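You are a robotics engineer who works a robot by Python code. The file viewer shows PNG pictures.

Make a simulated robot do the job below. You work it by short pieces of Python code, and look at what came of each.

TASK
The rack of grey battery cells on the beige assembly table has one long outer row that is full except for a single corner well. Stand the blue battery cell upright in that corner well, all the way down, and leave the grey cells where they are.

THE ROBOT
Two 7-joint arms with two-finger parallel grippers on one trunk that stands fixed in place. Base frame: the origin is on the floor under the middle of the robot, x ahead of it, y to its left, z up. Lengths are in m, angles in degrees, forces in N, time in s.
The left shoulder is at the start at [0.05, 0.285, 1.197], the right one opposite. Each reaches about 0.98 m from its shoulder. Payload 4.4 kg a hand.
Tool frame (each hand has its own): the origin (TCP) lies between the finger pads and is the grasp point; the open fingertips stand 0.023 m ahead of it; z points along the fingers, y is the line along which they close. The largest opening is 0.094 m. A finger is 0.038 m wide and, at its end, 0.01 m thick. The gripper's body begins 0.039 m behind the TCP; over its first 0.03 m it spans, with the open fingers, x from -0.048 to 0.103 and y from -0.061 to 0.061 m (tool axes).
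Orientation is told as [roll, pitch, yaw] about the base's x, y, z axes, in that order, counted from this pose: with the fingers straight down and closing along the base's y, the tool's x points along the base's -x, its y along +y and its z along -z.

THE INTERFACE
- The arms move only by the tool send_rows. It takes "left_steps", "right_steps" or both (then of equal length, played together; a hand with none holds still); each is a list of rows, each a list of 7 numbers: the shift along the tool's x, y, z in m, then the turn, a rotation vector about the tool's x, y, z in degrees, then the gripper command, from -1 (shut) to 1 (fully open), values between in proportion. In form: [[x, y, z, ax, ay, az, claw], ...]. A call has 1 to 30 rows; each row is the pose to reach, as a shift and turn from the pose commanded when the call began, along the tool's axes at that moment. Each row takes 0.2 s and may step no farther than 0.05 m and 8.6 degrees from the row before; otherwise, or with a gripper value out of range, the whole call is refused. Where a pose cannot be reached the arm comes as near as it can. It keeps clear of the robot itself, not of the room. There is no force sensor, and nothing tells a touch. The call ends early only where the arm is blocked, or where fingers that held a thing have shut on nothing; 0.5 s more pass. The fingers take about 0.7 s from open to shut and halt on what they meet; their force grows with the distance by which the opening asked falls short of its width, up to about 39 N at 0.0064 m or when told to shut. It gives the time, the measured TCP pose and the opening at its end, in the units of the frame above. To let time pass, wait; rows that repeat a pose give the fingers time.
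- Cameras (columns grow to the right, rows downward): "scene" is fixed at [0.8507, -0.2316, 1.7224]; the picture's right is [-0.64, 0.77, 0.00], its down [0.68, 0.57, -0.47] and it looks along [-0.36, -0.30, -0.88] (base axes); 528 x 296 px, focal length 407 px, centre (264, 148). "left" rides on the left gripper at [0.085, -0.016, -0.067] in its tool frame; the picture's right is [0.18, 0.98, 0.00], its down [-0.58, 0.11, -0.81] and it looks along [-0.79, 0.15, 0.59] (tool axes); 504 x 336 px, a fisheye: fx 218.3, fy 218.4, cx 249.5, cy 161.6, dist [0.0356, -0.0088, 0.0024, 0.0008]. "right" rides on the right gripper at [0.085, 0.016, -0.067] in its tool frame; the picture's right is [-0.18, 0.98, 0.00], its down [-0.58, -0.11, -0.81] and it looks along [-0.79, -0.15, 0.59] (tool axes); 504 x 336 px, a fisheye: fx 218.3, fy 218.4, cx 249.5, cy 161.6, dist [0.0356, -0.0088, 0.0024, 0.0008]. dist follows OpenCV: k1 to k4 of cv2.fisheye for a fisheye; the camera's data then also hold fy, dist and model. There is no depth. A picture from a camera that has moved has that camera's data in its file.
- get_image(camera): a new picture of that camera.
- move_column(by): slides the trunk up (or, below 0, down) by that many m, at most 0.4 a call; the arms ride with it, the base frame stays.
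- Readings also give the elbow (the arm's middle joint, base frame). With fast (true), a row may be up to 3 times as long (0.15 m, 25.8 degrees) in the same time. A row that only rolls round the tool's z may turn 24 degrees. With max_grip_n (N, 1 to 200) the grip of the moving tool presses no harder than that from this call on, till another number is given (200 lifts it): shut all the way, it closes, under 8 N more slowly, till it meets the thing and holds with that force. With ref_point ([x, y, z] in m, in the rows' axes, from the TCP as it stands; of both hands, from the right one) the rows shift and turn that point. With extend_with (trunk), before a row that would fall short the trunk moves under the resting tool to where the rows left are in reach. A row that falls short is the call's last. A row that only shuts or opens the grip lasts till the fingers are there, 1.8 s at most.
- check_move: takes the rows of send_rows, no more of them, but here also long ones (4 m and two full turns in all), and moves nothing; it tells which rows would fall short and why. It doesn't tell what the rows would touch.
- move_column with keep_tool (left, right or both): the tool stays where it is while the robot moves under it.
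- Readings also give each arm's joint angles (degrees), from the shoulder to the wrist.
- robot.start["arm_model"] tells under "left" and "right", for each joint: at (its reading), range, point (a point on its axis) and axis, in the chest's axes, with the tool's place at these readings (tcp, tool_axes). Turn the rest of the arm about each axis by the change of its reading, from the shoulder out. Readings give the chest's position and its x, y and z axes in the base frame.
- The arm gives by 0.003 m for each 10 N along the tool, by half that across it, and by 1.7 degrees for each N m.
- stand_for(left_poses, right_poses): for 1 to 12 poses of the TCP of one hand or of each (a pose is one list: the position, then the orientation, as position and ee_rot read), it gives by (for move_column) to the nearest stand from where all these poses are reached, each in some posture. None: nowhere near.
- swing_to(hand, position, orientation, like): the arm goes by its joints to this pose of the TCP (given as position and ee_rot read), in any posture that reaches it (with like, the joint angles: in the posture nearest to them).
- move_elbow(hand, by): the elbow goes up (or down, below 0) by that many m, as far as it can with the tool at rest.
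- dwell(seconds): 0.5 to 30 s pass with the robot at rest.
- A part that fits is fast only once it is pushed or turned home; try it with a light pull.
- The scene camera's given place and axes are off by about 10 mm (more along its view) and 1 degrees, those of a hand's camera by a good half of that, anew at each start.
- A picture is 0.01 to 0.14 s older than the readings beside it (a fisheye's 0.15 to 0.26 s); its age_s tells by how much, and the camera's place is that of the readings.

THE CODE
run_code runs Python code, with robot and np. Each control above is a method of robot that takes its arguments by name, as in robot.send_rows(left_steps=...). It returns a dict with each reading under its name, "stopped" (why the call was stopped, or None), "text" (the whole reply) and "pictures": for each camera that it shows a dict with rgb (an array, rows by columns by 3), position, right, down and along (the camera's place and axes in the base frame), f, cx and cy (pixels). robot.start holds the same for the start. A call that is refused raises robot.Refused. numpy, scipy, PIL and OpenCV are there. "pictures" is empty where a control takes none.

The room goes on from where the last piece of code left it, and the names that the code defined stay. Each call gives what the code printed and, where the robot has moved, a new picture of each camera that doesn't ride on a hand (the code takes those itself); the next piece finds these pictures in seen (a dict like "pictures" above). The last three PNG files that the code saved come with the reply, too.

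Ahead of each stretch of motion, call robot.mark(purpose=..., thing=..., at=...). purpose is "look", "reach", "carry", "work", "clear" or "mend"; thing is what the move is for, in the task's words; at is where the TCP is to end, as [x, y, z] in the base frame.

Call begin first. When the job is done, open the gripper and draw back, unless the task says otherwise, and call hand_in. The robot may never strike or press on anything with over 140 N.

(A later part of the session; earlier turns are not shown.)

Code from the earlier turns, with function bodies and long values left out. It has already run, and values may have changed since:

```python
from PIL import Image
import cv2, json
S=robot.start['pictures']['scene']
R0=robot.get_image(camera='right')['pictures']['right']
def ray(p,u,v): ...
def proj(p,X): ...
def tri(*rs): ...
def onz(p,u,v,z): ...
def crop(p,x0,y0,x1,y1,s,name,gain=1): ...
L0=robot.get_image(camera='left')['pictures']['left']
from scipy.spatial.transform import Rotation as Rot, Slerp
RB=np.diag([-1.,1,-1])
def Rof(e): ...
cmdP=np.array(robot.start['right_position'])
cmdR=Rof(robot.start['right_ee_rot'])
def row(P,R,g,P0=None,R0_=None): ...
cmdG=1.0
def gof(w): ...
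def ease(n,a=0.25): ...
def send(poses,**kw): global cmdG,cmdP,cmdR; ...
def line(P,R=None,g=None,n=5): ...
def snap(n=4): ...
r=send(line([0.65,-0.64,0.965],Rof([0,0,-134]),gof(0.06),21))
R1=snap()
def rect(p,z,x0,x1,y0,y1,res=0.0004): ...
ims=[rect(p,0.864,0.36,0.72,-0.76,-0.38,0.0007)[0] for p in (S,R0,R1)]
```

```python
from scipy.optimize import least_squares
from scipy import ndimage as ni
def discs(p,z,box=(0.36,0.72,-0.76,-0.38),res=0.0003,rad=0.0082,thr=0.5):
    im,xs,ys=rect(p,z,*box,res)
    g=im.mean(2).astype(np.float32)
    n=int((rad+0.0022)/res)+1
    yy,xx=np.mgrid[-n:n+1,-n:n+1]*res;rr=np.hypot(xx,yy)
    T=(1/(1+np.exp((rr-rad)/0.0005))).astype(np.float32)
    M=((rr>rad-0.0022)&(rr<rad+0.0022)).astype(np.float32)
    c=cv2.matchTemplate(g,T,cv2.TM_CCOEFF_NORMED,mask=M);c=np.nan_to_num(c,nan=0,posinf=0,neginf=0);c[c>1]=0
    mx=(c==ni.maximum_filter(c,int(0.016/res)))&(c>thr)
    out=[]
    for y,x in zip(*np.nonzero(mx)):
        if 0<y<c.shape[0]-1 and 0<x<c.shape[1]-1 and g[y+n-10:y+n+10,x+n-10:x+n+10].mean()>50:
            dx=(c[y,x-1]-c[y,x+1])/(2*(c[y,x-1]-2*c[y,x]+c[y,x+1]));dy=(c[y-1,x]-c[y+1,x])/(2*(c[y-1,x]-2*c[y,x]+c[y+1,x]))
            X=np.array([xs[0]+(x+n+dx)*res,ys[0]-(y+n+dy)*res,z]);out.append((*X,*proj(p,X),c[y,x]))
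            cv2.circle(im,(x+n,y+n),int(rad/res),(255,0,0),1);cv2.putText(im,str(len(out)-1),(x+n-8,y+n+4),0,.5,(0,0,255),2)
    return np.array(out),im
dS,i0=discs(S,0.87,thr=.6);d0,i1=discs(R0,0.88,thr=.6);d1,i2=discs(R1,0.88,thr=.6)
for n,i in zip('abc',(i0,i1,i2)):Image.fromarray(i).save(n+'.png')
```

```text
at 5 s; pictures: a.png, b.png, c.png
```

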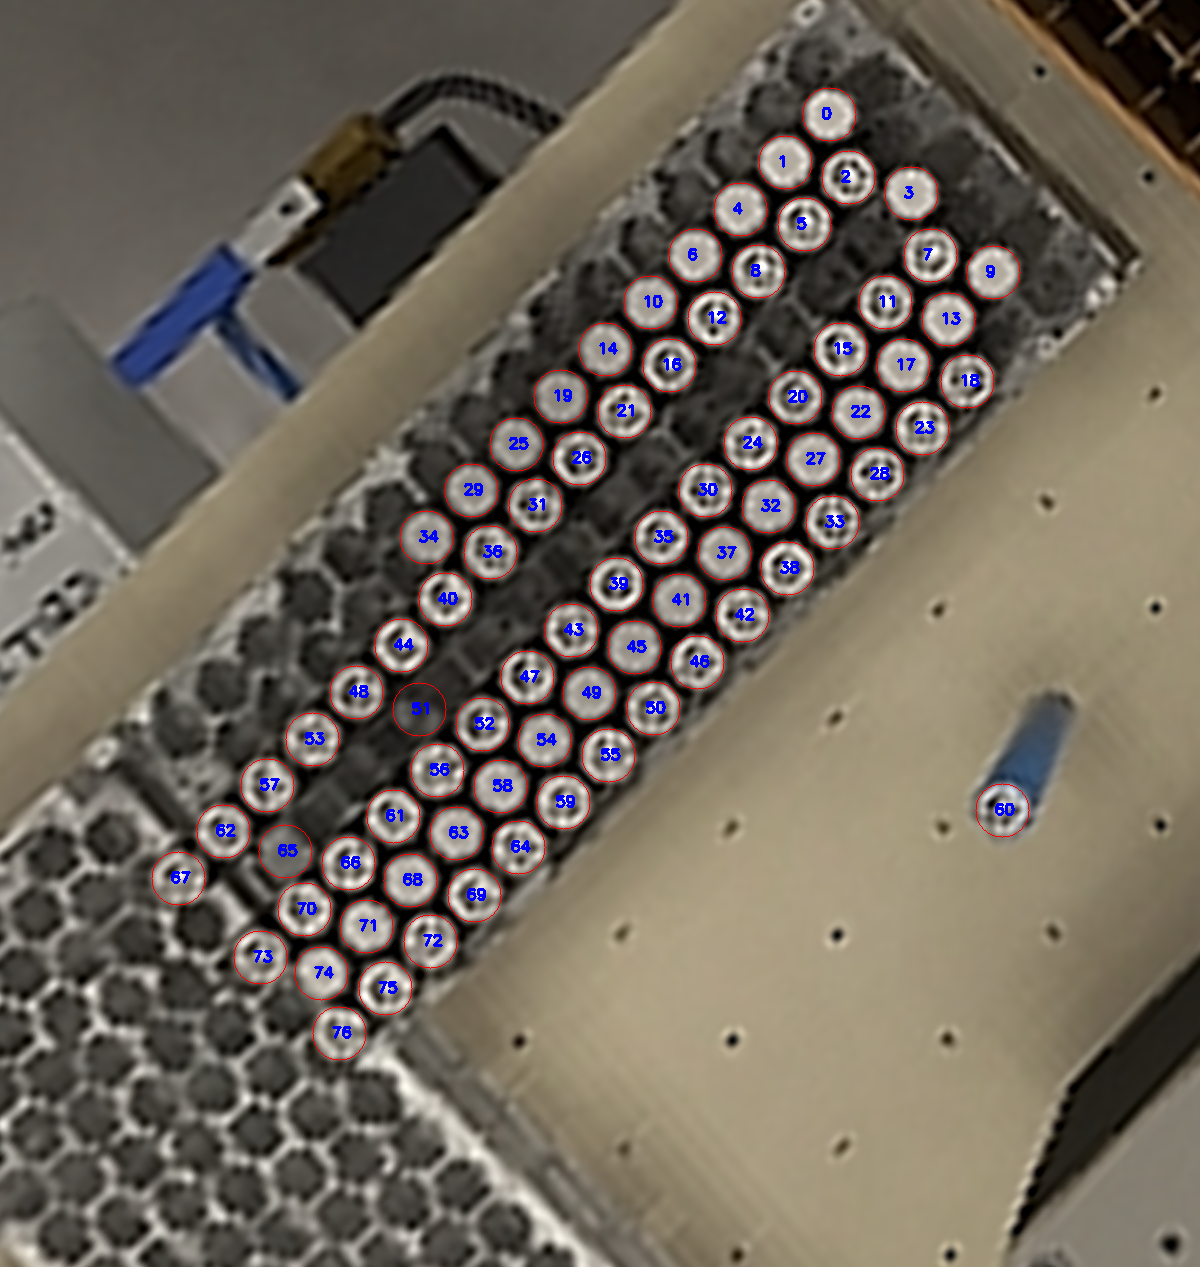

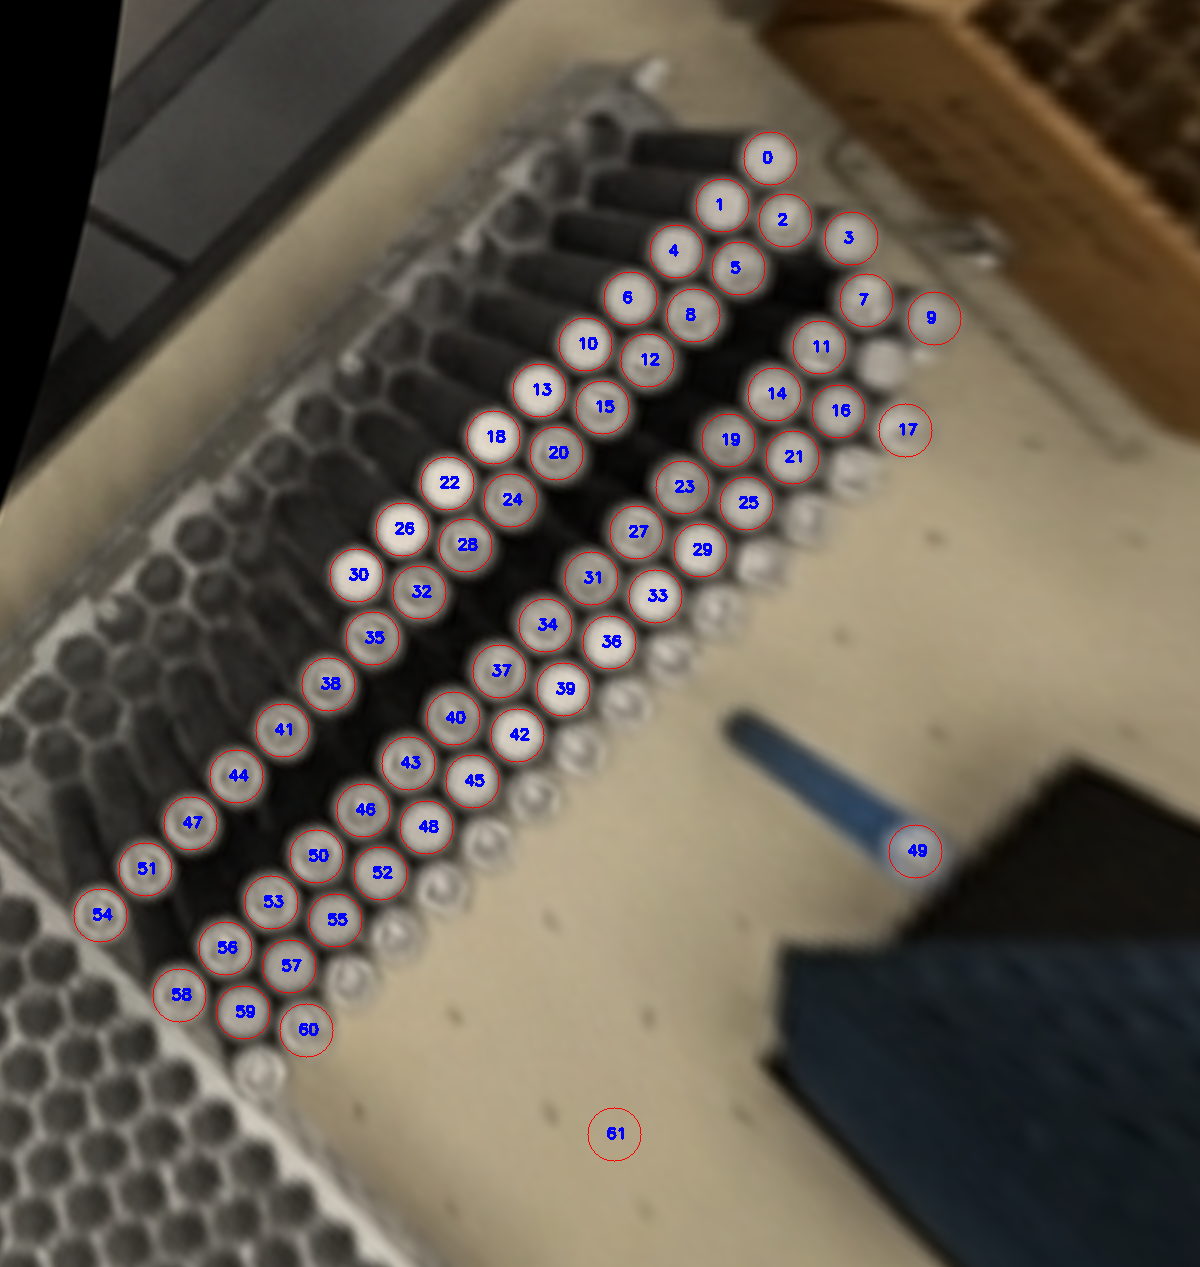

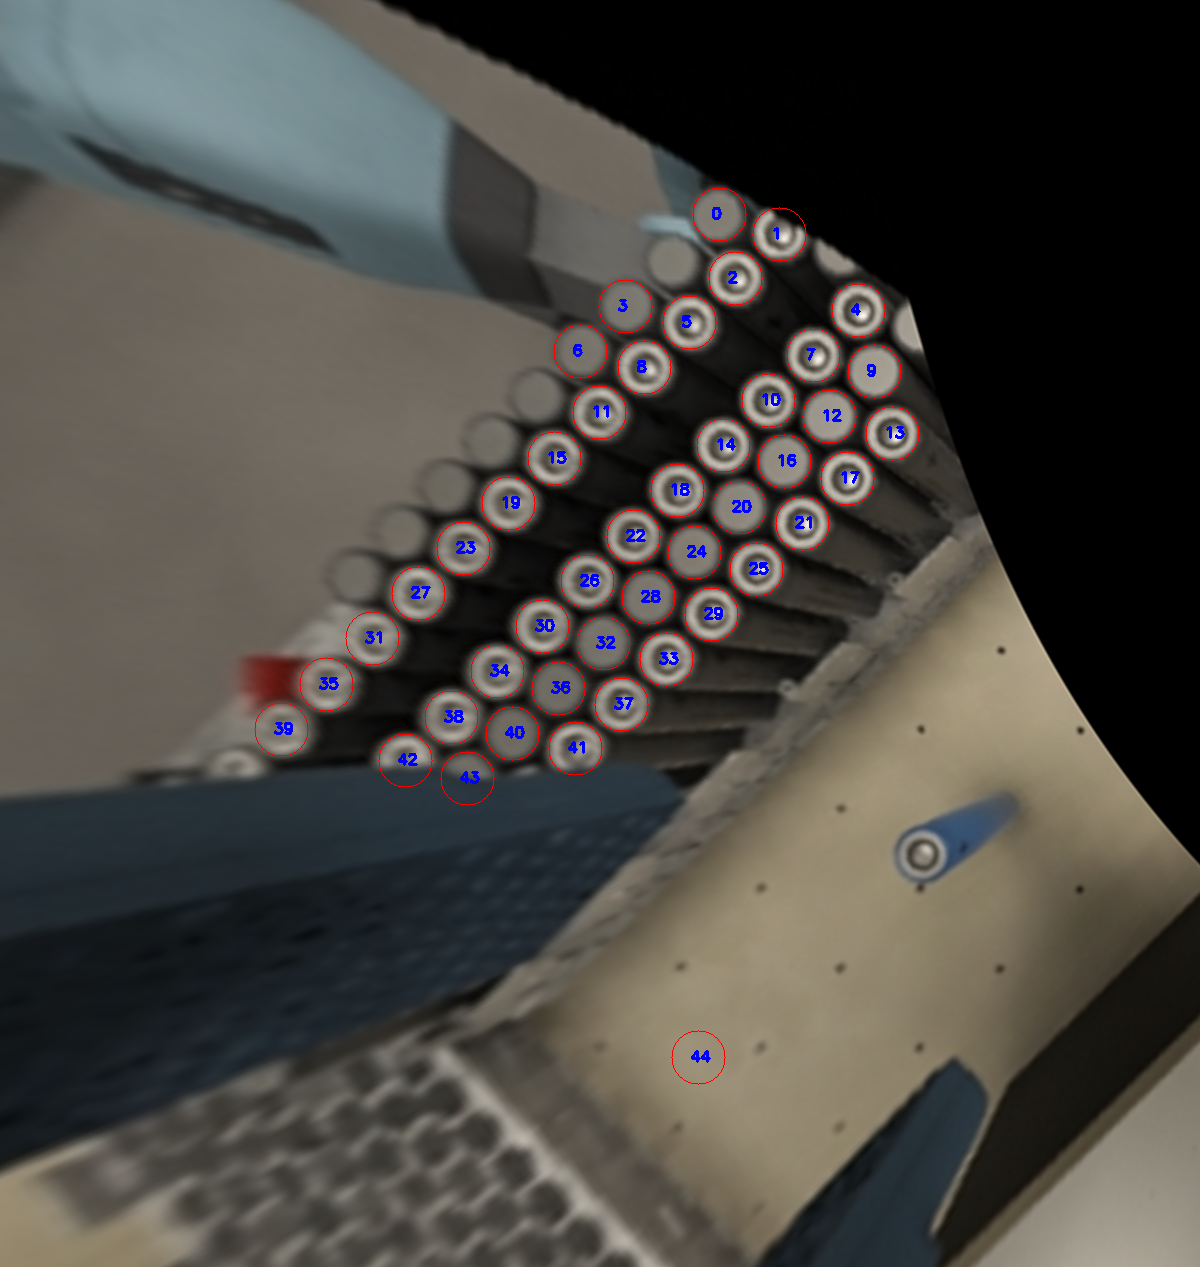

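```python
cells=[(-i,0) for i in range(1,16)]+[(0.5-i,1) for i in range(16)]+[(-i,2) for i in range(16)]+[(0.5,3)]+[(-i,4) for i in range(16)]+[(0.5-i,5) for i in range(10)]
cells=np.array(cells,float)
def lat(L,ij):
    x,y,z,a,p,q=L[:6];u=np.array([np.cos(a),np.sin(a),0]);v=np.array([-np.sin(a),np.cos(a),0])
    ij=np.atleast_2d(ij)
    return np.array([x,y,z])+ij[:,:1]*p*u+ij[:,1:]*q*v
def assoc(d,anchor,aij,skip=()):
    L=np.array([0,0,d[0,2],np.radians(45.5),0.0193,0.0167]);L[:2]=d[anchor,:2]-lat(L,aij)[0,:2]
    for it in range(3):
        X=lat(L,cells);D=np.linalg.norm(d[:,None,:2]-X[None,:,:2],axis=2);k=D.argmin(1);ok=D.min(1)<(0.006 if it==0 else 0.003)
        ok[list(skip)]=False
        L=least_squares(lambda L:(lat(L,cells[k[ok]])-d[ok,:3]).ravel(),L).x
    return cells[k[ok]],d[ok,3:5]
oS=assoc(dS,7,(0,2));o0=assoc(d0,7,(0,2),(17,60,9,0,3));o1=assoc(d1,4,(0,2),(0,1,42,43,31,35))
CT=np.array([0.085,0.016,-0.067])
# nominal camera axes in tool frame
al=np.array([-0.7916,-0.149,0.5926]);al/=np.linalg.norm(al);ri=np.array([-0.185,0.9827,0]);ri-=al*(ri@al);ri/=np.linalg.norm(ri);CR=np.stack([ri,np.cross(al,ri),al],1)
def M(p): return Rot.from_matrix(np.stack([p['right'],p['down'],p['along']],1)).as_matrix()
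def toolpose(p):
    R=M(p)@CR.T;return p['position']-R@CT,R
def corr(p,c):
    q=dict(p)
    if p.get('model')=='fisheye':
        P,R=toolpose(p);m=R@Rot.from_rotvec(c[3:6]).as_matrix()@CR;q['position']=p['position']+R@c[:3]
    else:
        m=Rot.from_rotvec(c[3:6]).as_matrix()@M(p);q['position']=p['position']+c[:3]
    q['right'],q['down'],q['along']=m.T;return q
for p in (R0,R1):
    P,R=toolpose(p);print(P,Rot.from_matrix(R@RB).as_euler('xyz',degrees=True))
def f(x):
    L,c,s=x[:6],x[6:12],x[12:18];r=[]
    for p,o,cc in ((S,oS,s),(R0,o0,c),(R1,o1,c)):
        r.append((proj(corr(p,cc),lat(L,o[0]))-o[1]).ravel()/0.2)
    r+= [c[:3]/0.004,c[3:]/0.008,s[:3]/0.012,s[3:]/0.015]
    return np.concatenate(r)
x0=np.r_[0.643,-0.495,0.88,np.radians(45.5),0.0193,0.0167,np.zeros(12)]
sol=least_squares(f,x0,loss='soft_l1',x_scale=0.001);x=sol.x
sd=np.sqrt(np.diag(np.linalg.inv(sol.jac.T@sol.jac)))
np.set_printoptions(suppress=True,precision=5,linewidth=150)
print(x[:6],x[6:12],x[12:],sd,np.sqrt(np.mean(sol.fun**2))*0.2,sep='\n')
c=x[6:12];s=x[12:18]
print(tri(ray(corr(R1,c),238.4,78.5),ray(corr(R0,c),176.3,138.6),ray(corr(S,s),187.3,169.7)))
crop(R1,150,30,340,150,7,'a.png',1.5);crop(R0,130,90,370,190,6,'b.png',1.5);
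```

```text
[ 0.40914451 -0.42749024  1.13087814] [-0.05570585 -0.04215085 -0.0169142 ]
[ 0.64904406 -0.63854518  0.9659723 ] [ 8.05013990e-02  1.38511077e-01 -1.33863792e+02]
[ 0.64296 -0.49126  0.87268  0.79274  0.01981  0.01717]
[ 0.0041   0.00205  0.00068 -0.00464  0.00526 -0.00216]
[-0.00379 -0.00429  0.00692 -0.00818  0.01283 -0.01465]
[0.00074 0.00118 0.00397 0.00733 0.00003 0.00004 0.00135 0.00129 0.00395 0.00165 0.00124 0.00728 0.00404 0.00394 0.00532 0.00398 0.00413 0.00734]
0.07272802600927133
(array([ 0.63701, -0.63779,  0.86856]), [np.float64(0.0003063898602356724), np.float64(0.00045128933589539294), np.float64(0.00020071175002467473)])
at 5 s; pictures: a.png, b.png
```

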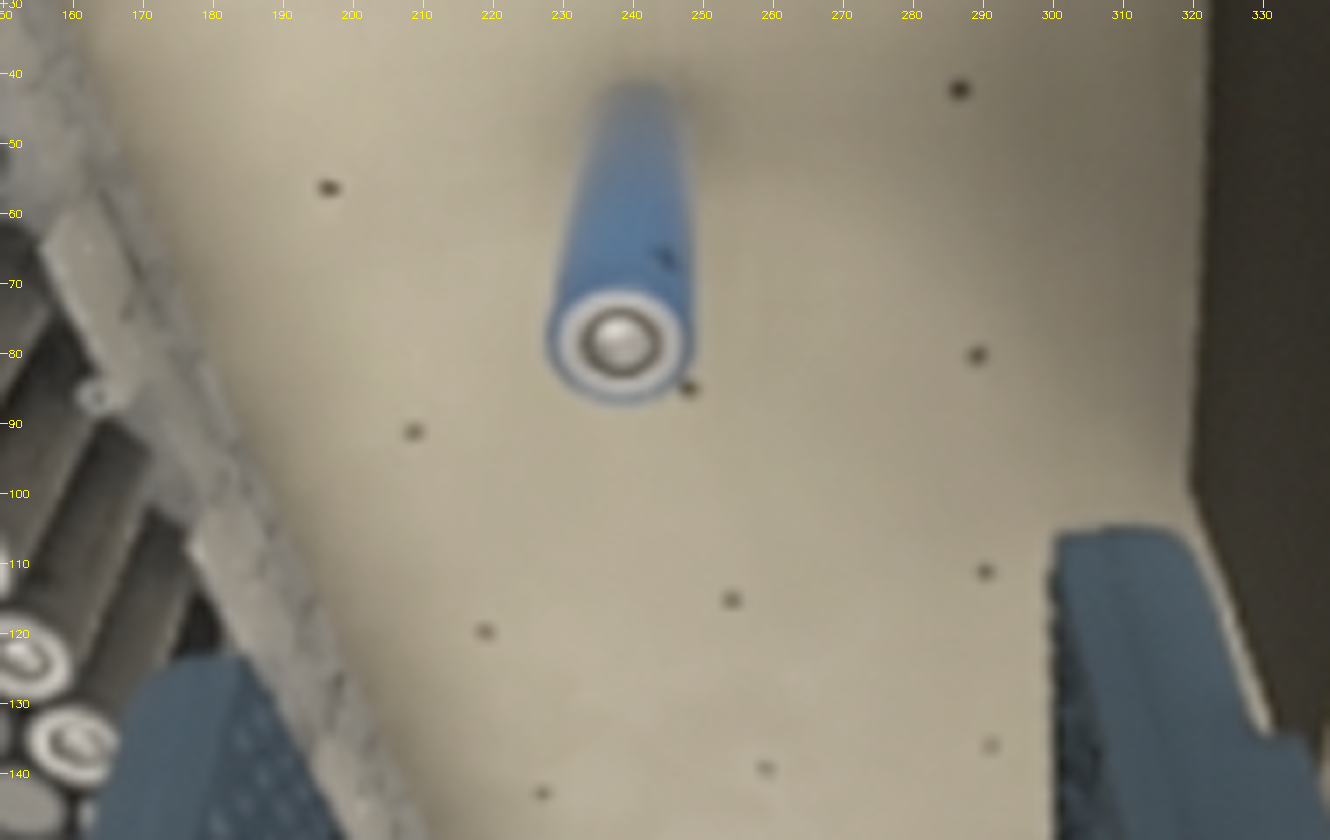

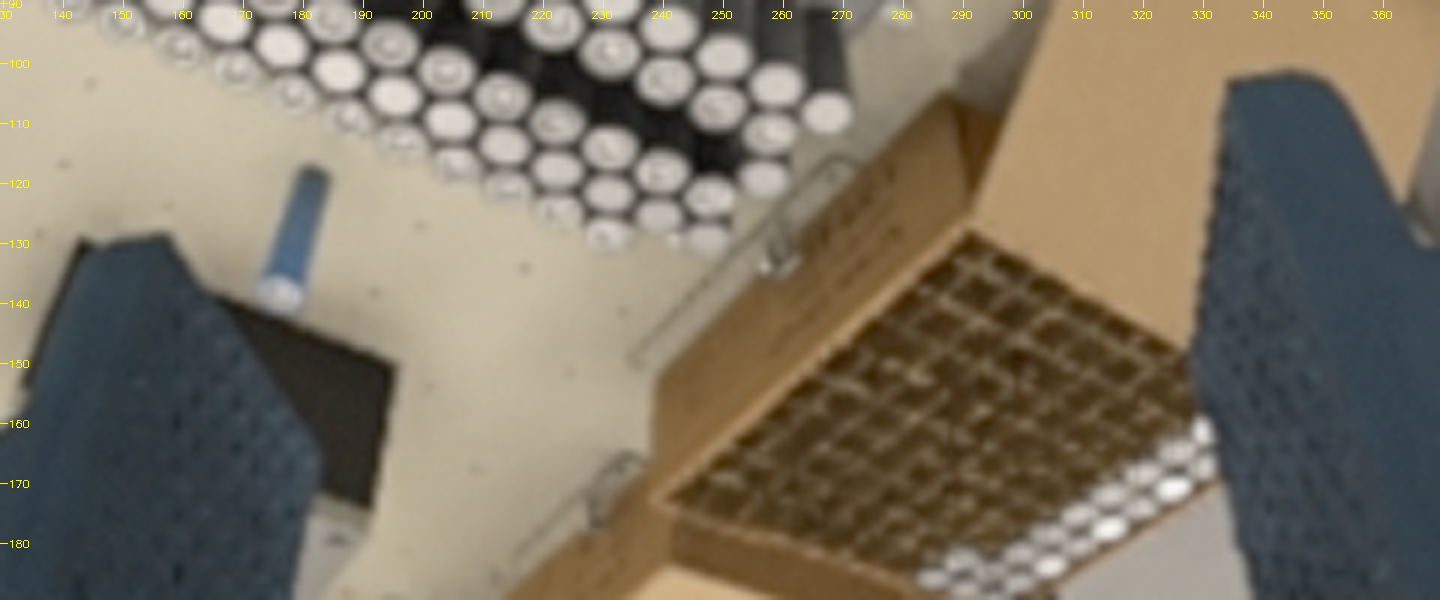

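```python
def toolcam(c):
    q=dict(R1);m=Rot.from_rotvec(c[3:6]).as_matrix()@CR;q['position']=CT+c[:3];q['right'],q['down'],q['along']=m.T;return q
tc=toolcam(c)
for w,a,b in ((0.094,(157.5,128.7),(334.2,103)),(0.0595,(184.7,123.3),(300.5,106))):
    o,d=ray(tc,*a);o2,d2=ray(tc,*b)
    print(tri((o+[0,w/2,0],d),(o2-[0,w/2,0],d2)))
# table height from blue bottom / holes, rack top by plane sweep
Sc,R0c,R1c=corr(S,s),corr(R0,c),corr(R1,c)
print('hole',tri(ray(R1c,286.7,42.3),ray(Sc,171,183)),tri(ray(R1c,196.6,56.4),ray(Sc,212,179.2)))
out=[]
for z in np.arange(0.815,0.845,0.002):
    a=rect(Sc,z,0.38,0.44,-0.61,-0.55)[0].mean(2);b=rect(R0c,z,0.38,0.44,-0.61,-0.55)[0].mean(2)
    hp=lambda a:ni.gaussian_filter(a,3)-ni.gaussian_filter(a,12)
    print(round(z,3),np.corrcoef(hp(a).ravel(),hp(b).ravel())[0,1].round(3))
im,xs,ys=rect(Sc,0.827,0.60,0.69,-0.535,-0.445,0.0001)
W=lat(x,(0,0))[0];cv2.circle(im,(int((W[0]-xs[0])/0.0001),int((ys[0]-W[1])/0.0001)),93,(255,0,0),1)
Image.fromarray(im).save('a.png')
```

```text
(array([0.01961, 0.00067, 0.01621]), [np.float64(7.90168748315723e-07), np.float64(7.901687483319813e-07)])
(array([0.02025, 0.00081, 0.01567]), [np.float64(5.308006871203117e-05), np.float64(5.308006871203263e-05)])
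hole (array([ 0.67291, -0.6734 ,  0.80462]), [np.float64(0.00013972180279108636), np.float64(0.00013972180279146467)]) (array([ 0.60061, -0.60257,  0.802  ]), [np.float64(0.00024740142882323377), np.float64(0.0002474014288230961)])
0.815 -0.107
0.817 -0.0
0.819 0.157
0.821 0.337
0.823 0.479
0.825 0.497
0.827 0.378
0.829 0.207
0.831 0.07
0.833 0.001
0.835 -0.016
0.837 -0.024
0.839 -0.063
0.841 -0.14
0.843 -0.216
0.845 -0.233
at 5 s; pictures: a.png
```

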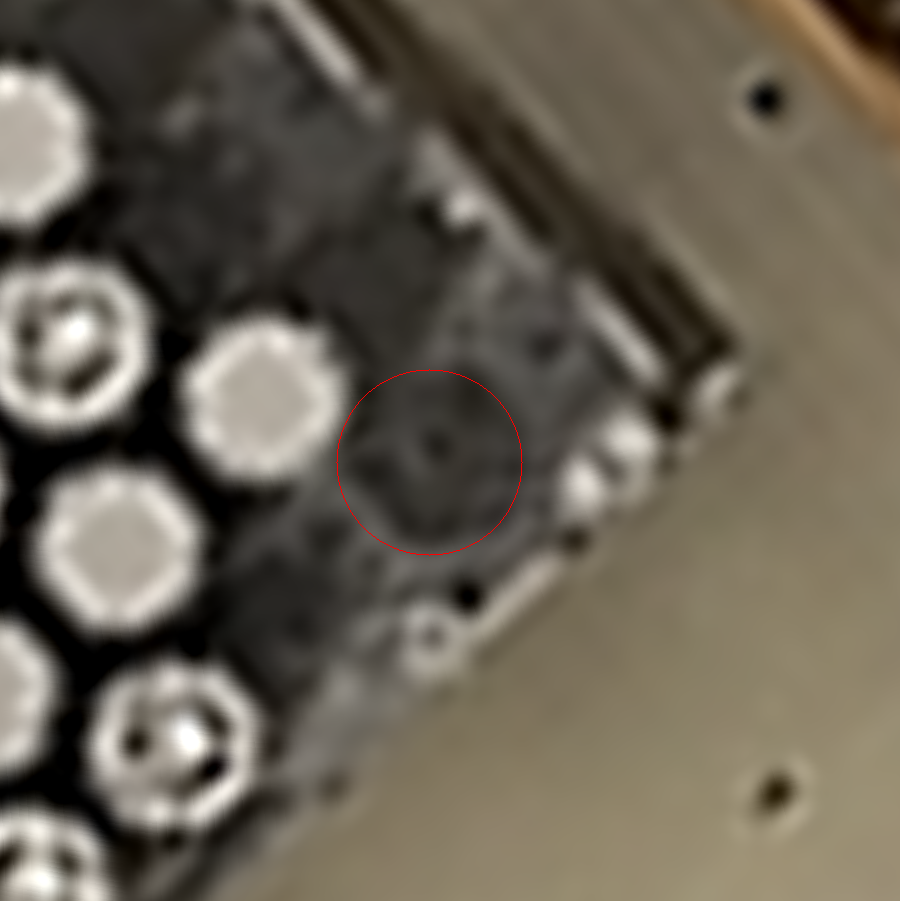

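```python
def fingerplane(p,tc,y):
    res=0.0001;xs=np.arange(-0.03,0.04,res);zs=np.arange(-0.04,0.035,res)
    X,Z=np.meshgrid(xs,zs);uv=proj(tc,np.stack([X,np.full_like(X,y),Z],-1)).astype(np.float32)
    im=cv2.remap((255*(p['rgb']/255)**0.6).astype(np.uint8),uv[...,0],uv[...,1],cv2.INTER_CUBIC)
    for xx in (-0.019,0,0.019):cv2.line(im,(int((xx+.03)/res),0),(int((xx+.03)/res),750),(255,0,0),1)
    for zz in (0,0.016,0.023):cv2.line(im,(0,int((zz+.04)/res)),(700,int((zz+.04)/res)),(255,0,0),1)
    return im
Image.fromarray(np.hstack([fingerplane(R0,tc,-0.047+0.0007),fingerplane(R0,tc,0.047+0.0007)])).save('a.png')
Image.fromarray(np.hstack([fingerplane(R1,tc,-0.02975+0.0007),fingerplane(R1,tc,0.02975+0.0007)])).save('b.png')
S1=seen['scene'];crop(S1,130,120,220,200,12,'c.png',1.3);
```

```text
at 5 s; pictures: a.png, b.png, c.png
```

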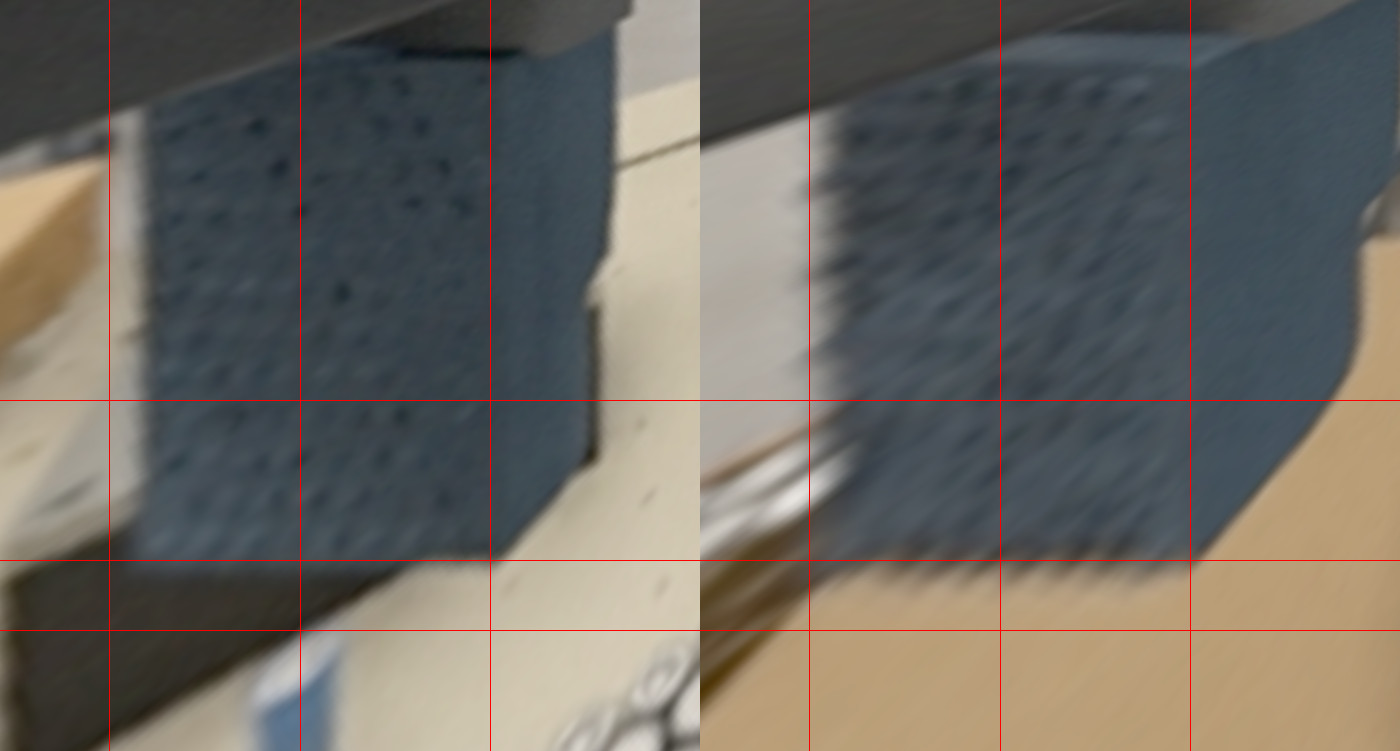

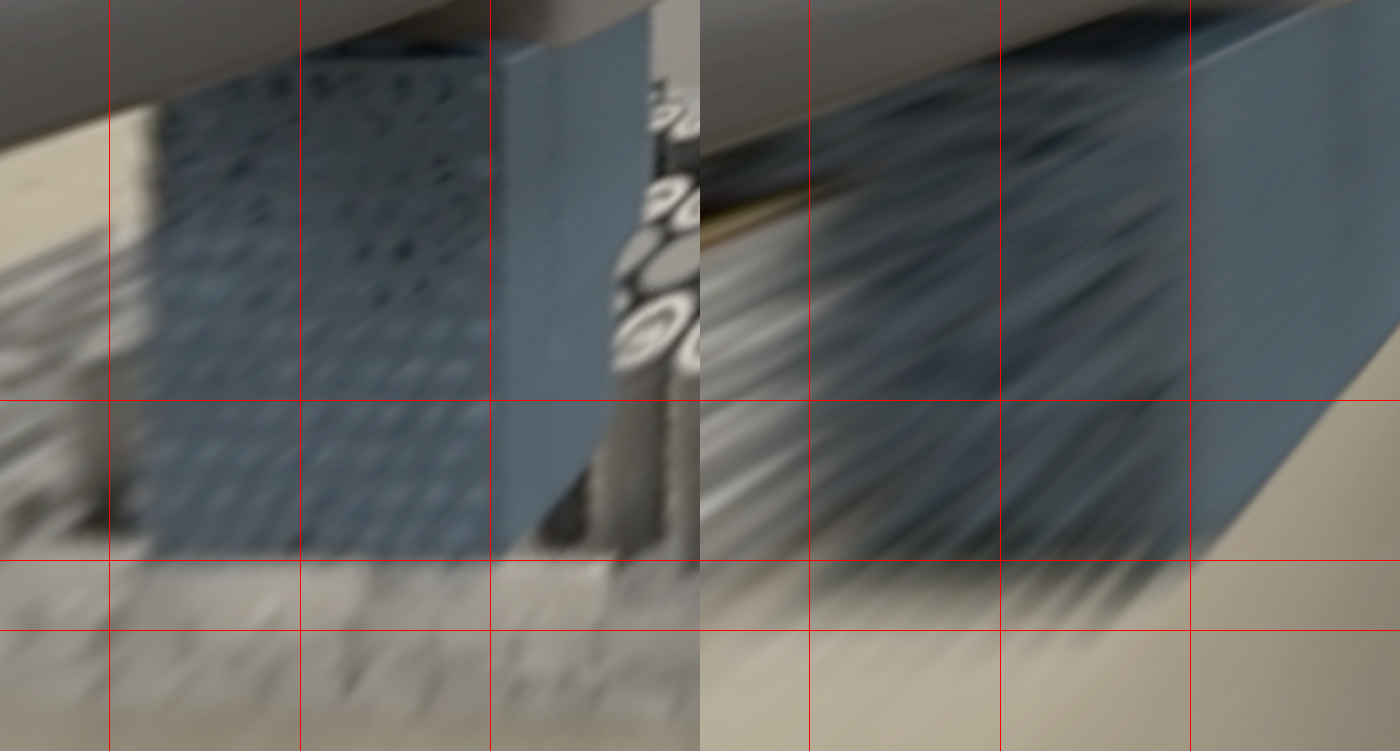

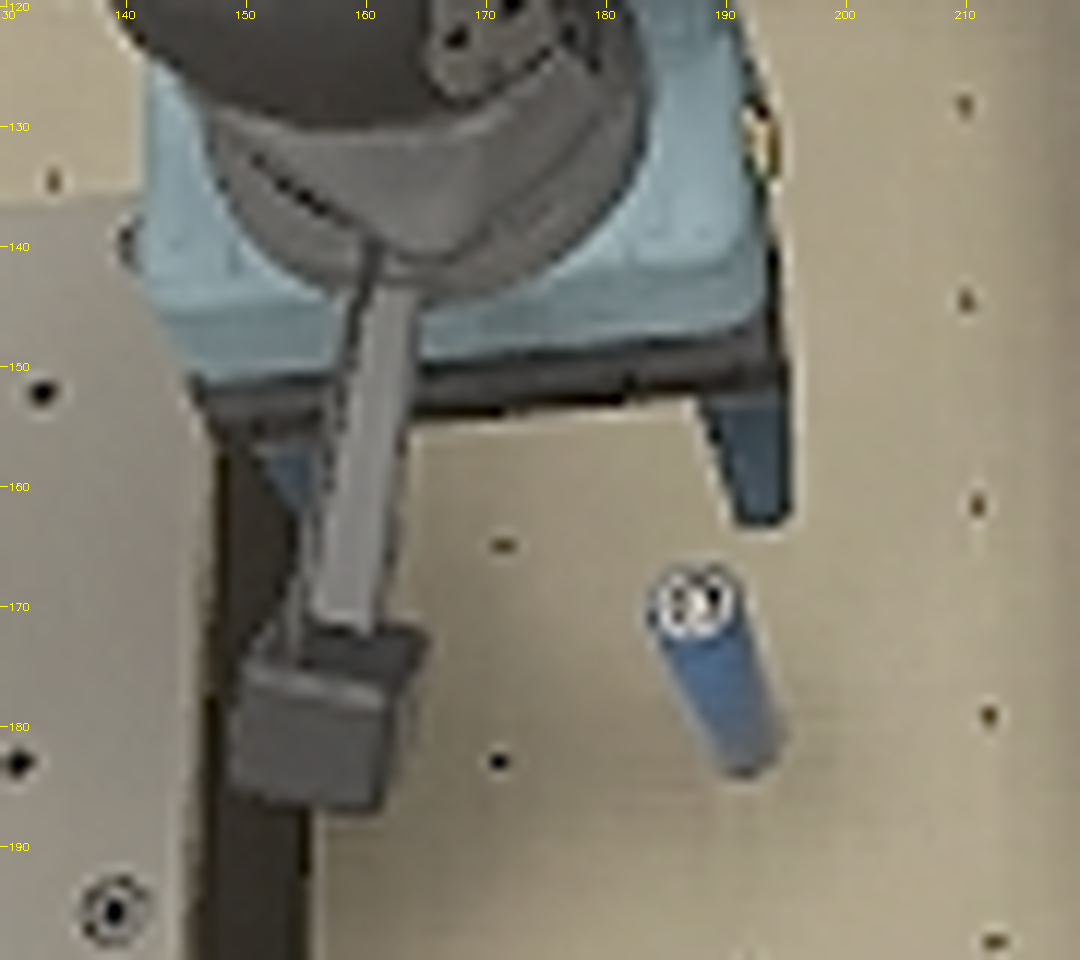

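```python
cmdP=toolpose(R1)[0].copy()
B=np.array([0.6370,-0.6378,0.8686])
Pg=B-cmdR@np.array([0.001,0.0007,0]);Pg[2]=0.878
robot.mark(purpose='reach',thing='blue battery cell',at=Pg.round(4).tolist())
ps=[]
for s_ in ease(7):
    h=min(1,s_*1.4);P=cmdP+(Pg-cmdP)*np.array([h,h,s_]);ps.append((P,cmdR,cmdG+(gof(0.036)-cmdG)*s_))
rd2=send(ps)
R2=snap();print(toolpose(R2)[0],Pg)
crop(R2,0,0,504,336,3,'a.png',1.2);crop(R2,170,50,330,170,8,'b.png',1.5);
```

```text
{'stopped': None, 'time': 6.4, 'right_position': [0.6353, -0.6388, 0.8763], 'right_ee_rot': [0.1, 0.2, -133.8], 'right_opening': 0.037, 'right_joint angles': [46.0, 56.5, -40.3, 68.1, -114.8, 90.8, -45.0], 'chest position': [0.0002, 0.0004, 1.1984]}
[ 0.6363  -0.63908  0.87777] [ 0.6358  -0.63803  0.878  ]
at 6 s; pictures: scene, a.png, b.png
```

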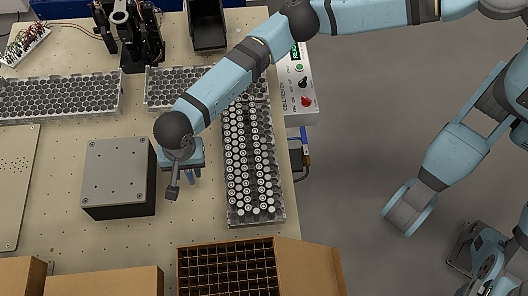

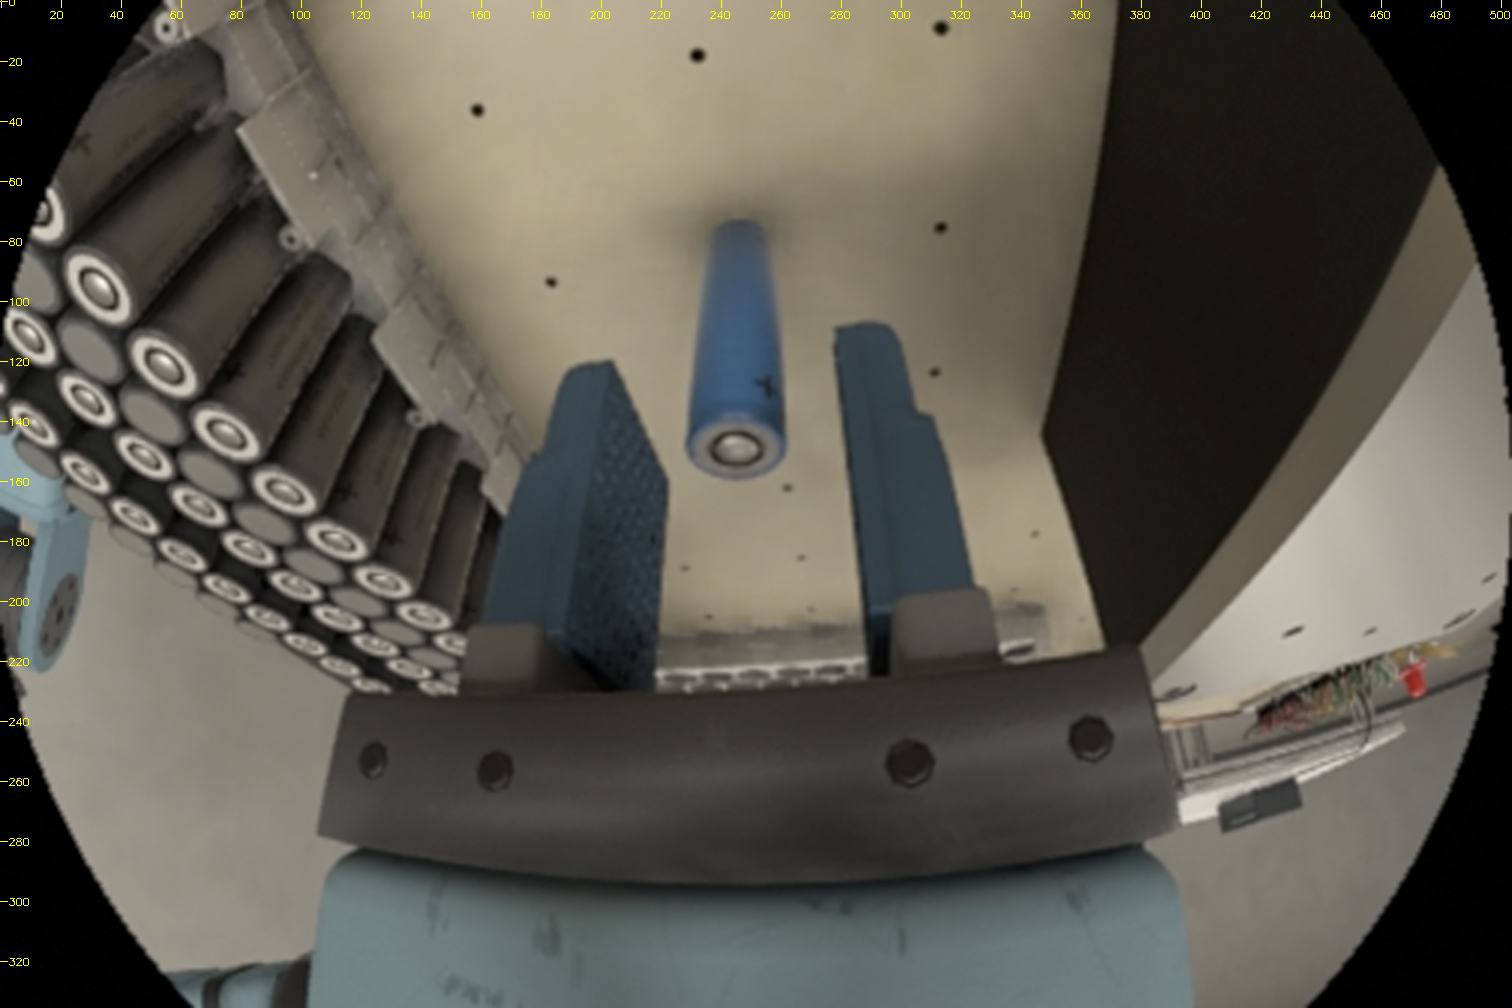

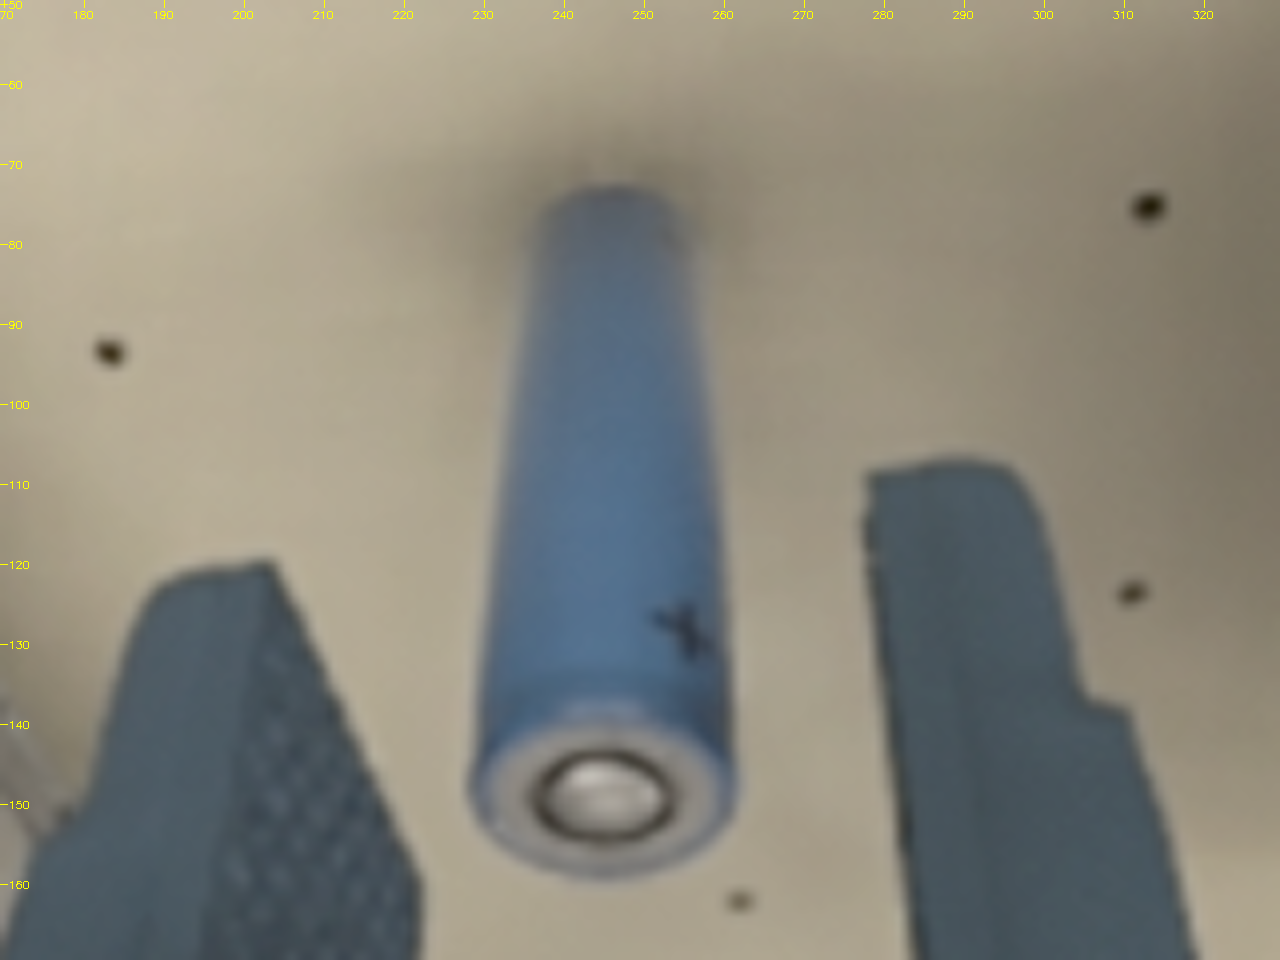

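```python
R2c=corr(R2,c)
d2,i2=discs(R2c,x[2],thr=.7);Image.fromarray(i2).save('a.png')
def assoc2(d,tol=0.003):
    X=lat(x,cells);D=np.linalg.norm(d[:,None,:2]-X[None,:,:2],axis=2);k=D.argmin(1);ok=D.min(1)<tol
    return cells[k[ok]],d[ok,3:5]
o2=assoc2(d2)
def move(p,e):
    q=dict(p);m=Rot.from_rotvec(e[3:6]).as_matrix()@M(p);q['position']=p['position']+e[:3];q['right'],q['down'],q['along']=m.T;return q
def pnp(p,o,sr=0.003):
    so=least_squares(lambda e:np.r_[(proj(move(p,e),lat(x,o[0]))-o[1]).ravel()/0.15,e[:3]/0.002,e[3:]/sr],np.zeros(6),loss='soft_l1',x_scale=0.001)
    print('pnp',len(o[0]),so.x,np.median(abs(so.fun))*.15);return move(p,so.x)
R2p=pnp(R2c,o2)
Bt,e=tri(ray(R1c,238.3,78.5),ray(R2p,245,148.8),ray(Sc,187.3,169.7),ray(R0c,176.3,138.6));print(Bt,e)
def totool(p,X): return tc['position']+M(tc)@M(p).T@(X-p['position'])
print('in tool',totool(R2p,Bt))
for w,a,b in ((0.037,(203.6,119.4),(277.8,108.5)),(0.036,(203.6,119.4),(277.8,108.5))):
    o,d=ray(tc,*a);o2_,d2_=ray(tc,*b)
    print(tri((o+[0,w/2,0],d),(o2_-[0,w/2,0],d2_)))
print('dia',np.linalg.norm(onz(R2p,228,149,Bt[2]-0.0005)-onz(R2p,262,148.5,Bt[2]-0.0005)))
for zz in (0.016,0.019,0.023):
  print(zz,[ (onz(tc,*b,zz)[1]-onz(tc,*a,zz)[1]).round(4) for a,b in (((157.5,128.7),(334.2,103)),((184.7,123.3),(300.5,106)),((203.6,119.4),(277.8,108.5)))],onz(tc,203.6,119.4,zz),onz(tc,222.5,160,zz))
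```

```text
pnp 32 [ 0.00048 -0.0004  -0.00057  0.00372  0.00121 -0.00299] 0.04491183047437631
[ 0.63704 -0.63779  0.86835] [np.float64(0.0003352743469668797), np.float64(0.0003133910404727004), np.float64(0.00031689770641703805), np.float64(0.00038290717849020144)]
in tool [ 0.00121 -0.00047  0.00875]
(array([0.02162, 0.00094, 0.01431]), [np.float64(3.619481592636162e-05), np.float64(3.619481592636001e-05)])
(array([0.02345, 0.0014 , 0.01213]), [np.float64(3.5216577658069276e-05), np.float64(3.521657765808373e-05)])
dia 0.018319986891296568
0.016 [np.float64(0.0938), np.float64(0.0598), np.float64(0.0378)] [ 0.02026 -0.01829  0.016  ] [-0.01475 -0.0182   0.016  ]
0.019 [np.float64(0.0972), np.float64(0.0619), np.float64(0.0391)] [ 0.01775 -0.01962  0.019  ] [-0.01854 -0.01952  0.019  ]
0.023 [np.float64(0.1017), np.float64(0.0648), np.float64(0.041)] [ 0.0144  -0.02139  0.023  ] [-0.02358 -0.02128  0.023  ]
at 6 s; pictures: a.png
```

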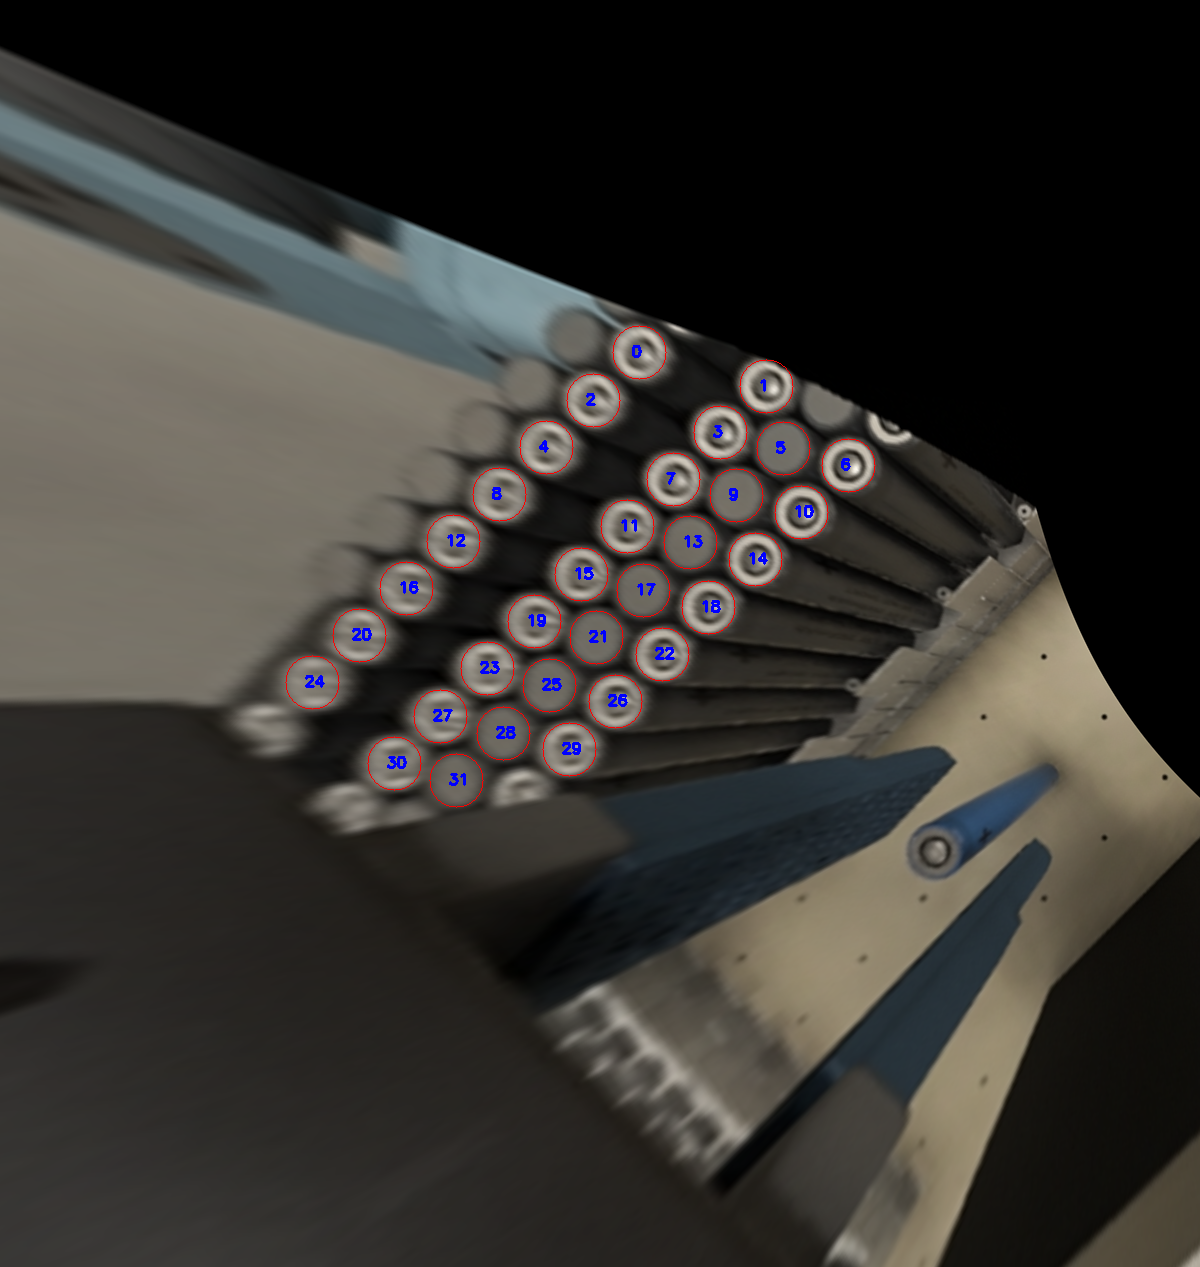

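```python
Pg2=cmdP+cmdR@np.array([0.0005,-0.0003,-0.001])
robot.mark(purpose='reach',thing='blue battery cell',at=Pg2.round(4).tolist())
rd3=send([(Pg2,cmdR,gof(0.027)),(Pg2,cmdR,-1)],max_grip_n=25)
R3=snap();print(toolpose(R3)[0],Pg2)
crop(R3,170,50,330,170,8,'b.png',1.5);
```

```text
{'stopped': None, 'time': 7.9, 'right_position': [0.6364, -0.6367, 0.8784], 'right_ee_rot': [0.1, 0.1, -133.8], 'right_opening': 0.0169, 'right_joint angles': [46.2, 56.5, -40.4, 68.1, -114.9, 91.0, -45.0], 'chest position': [0.0002, 0.0004, 1.1983]}
[ 0.63743 -0.63903  0.87861] [ 0.63593 -0.63747  0.879  ]
at 8 s; pictures: scene, b.png
```

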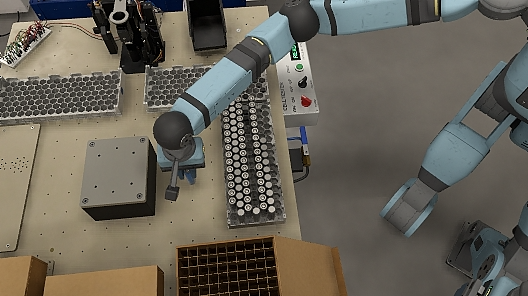

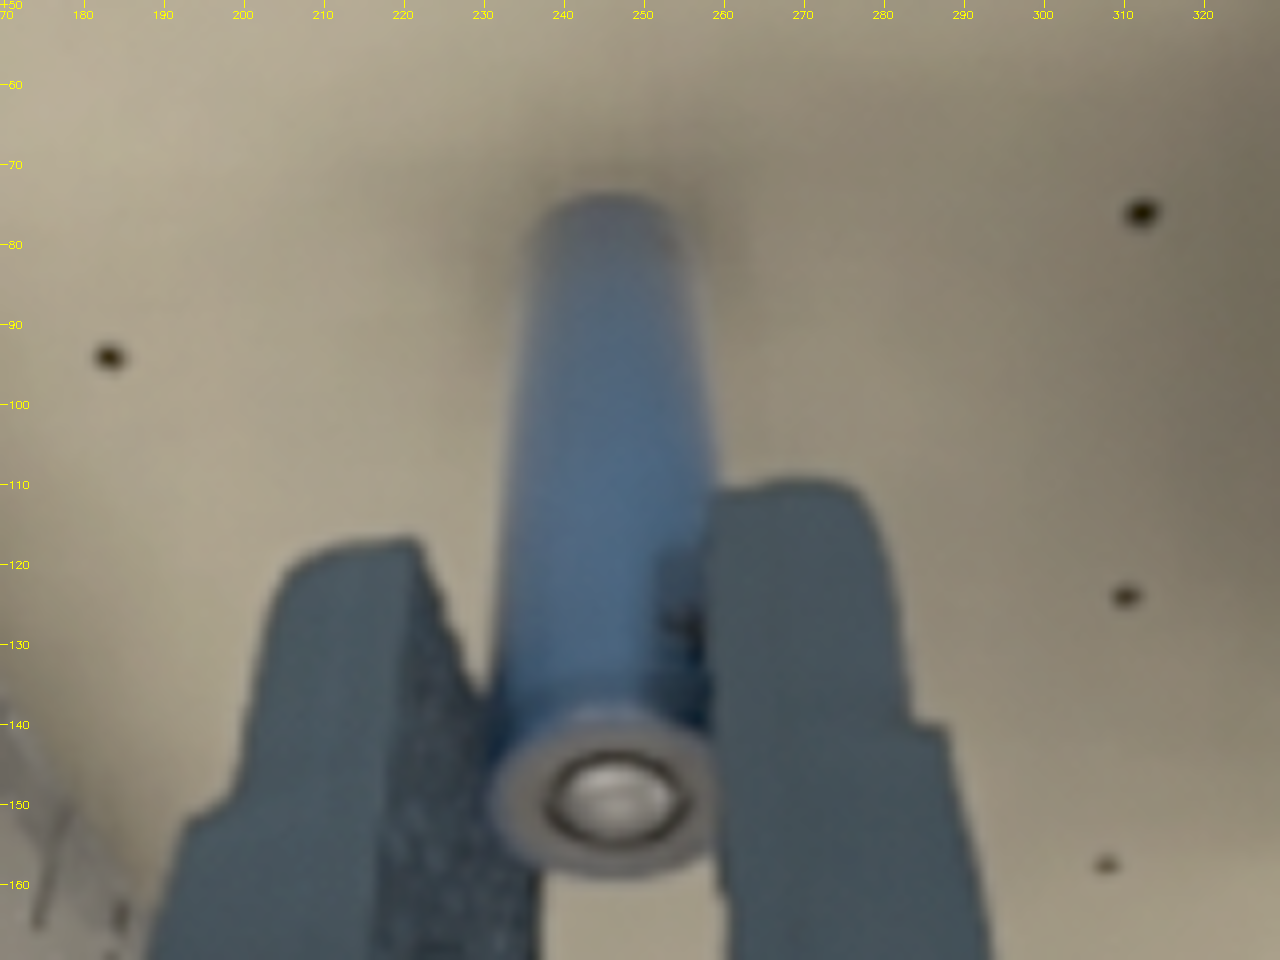

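```python
W=lat(x,(0,0))[0]
free=np.array([np.cos(np.radians(-14.6)),np.sin(np.radians(-14.6)),0])
Ph=cmdP+np.r_[W[:2]-Bt[:2],0.078]+0.001*free
robot.mark(purpose='carry',thing='blue battery cell',at=Ph.round(4).tolist())
c0=cmdP.copy();c1=c0+[0,0,0.08];c2=Ph+[0,-0.07,0.015];c3=Ph
ps=[((1-t)**3*c0+3*t*(1-t)**2*c1+3*t*t*(1-t)*c2+t**3*c3,cmdR,-1) for t in ease(12,0.35)]
rd4=send(ps)
R4=snap();print(toolpose(R4)[0],Ph)
crop(R4,0,0,504,336,3,'a.png',1.2);crop(R4,170,30,330,170,7,'b.png',1.5);
```

```text
{'stopped': None, 'time': 10.6, 'right_position': [0.6429, -0.4922, 0.9563], 'right_ee_rot': [0.2, 0.1, -133.8], 'right_opening': 0.017, 'right_joint angles': [50.8, 52.1, -41.1, 85.0, -114.9, 102.5, -26.2], 'chest position': [0.0003, 0.0004, 1.1976]}
[ 0.64296 -0.49155  0.95693] [ 0.64282 -0.49119  0.957  ]
at 11 s; pictures: scene, a.png, b.png
```

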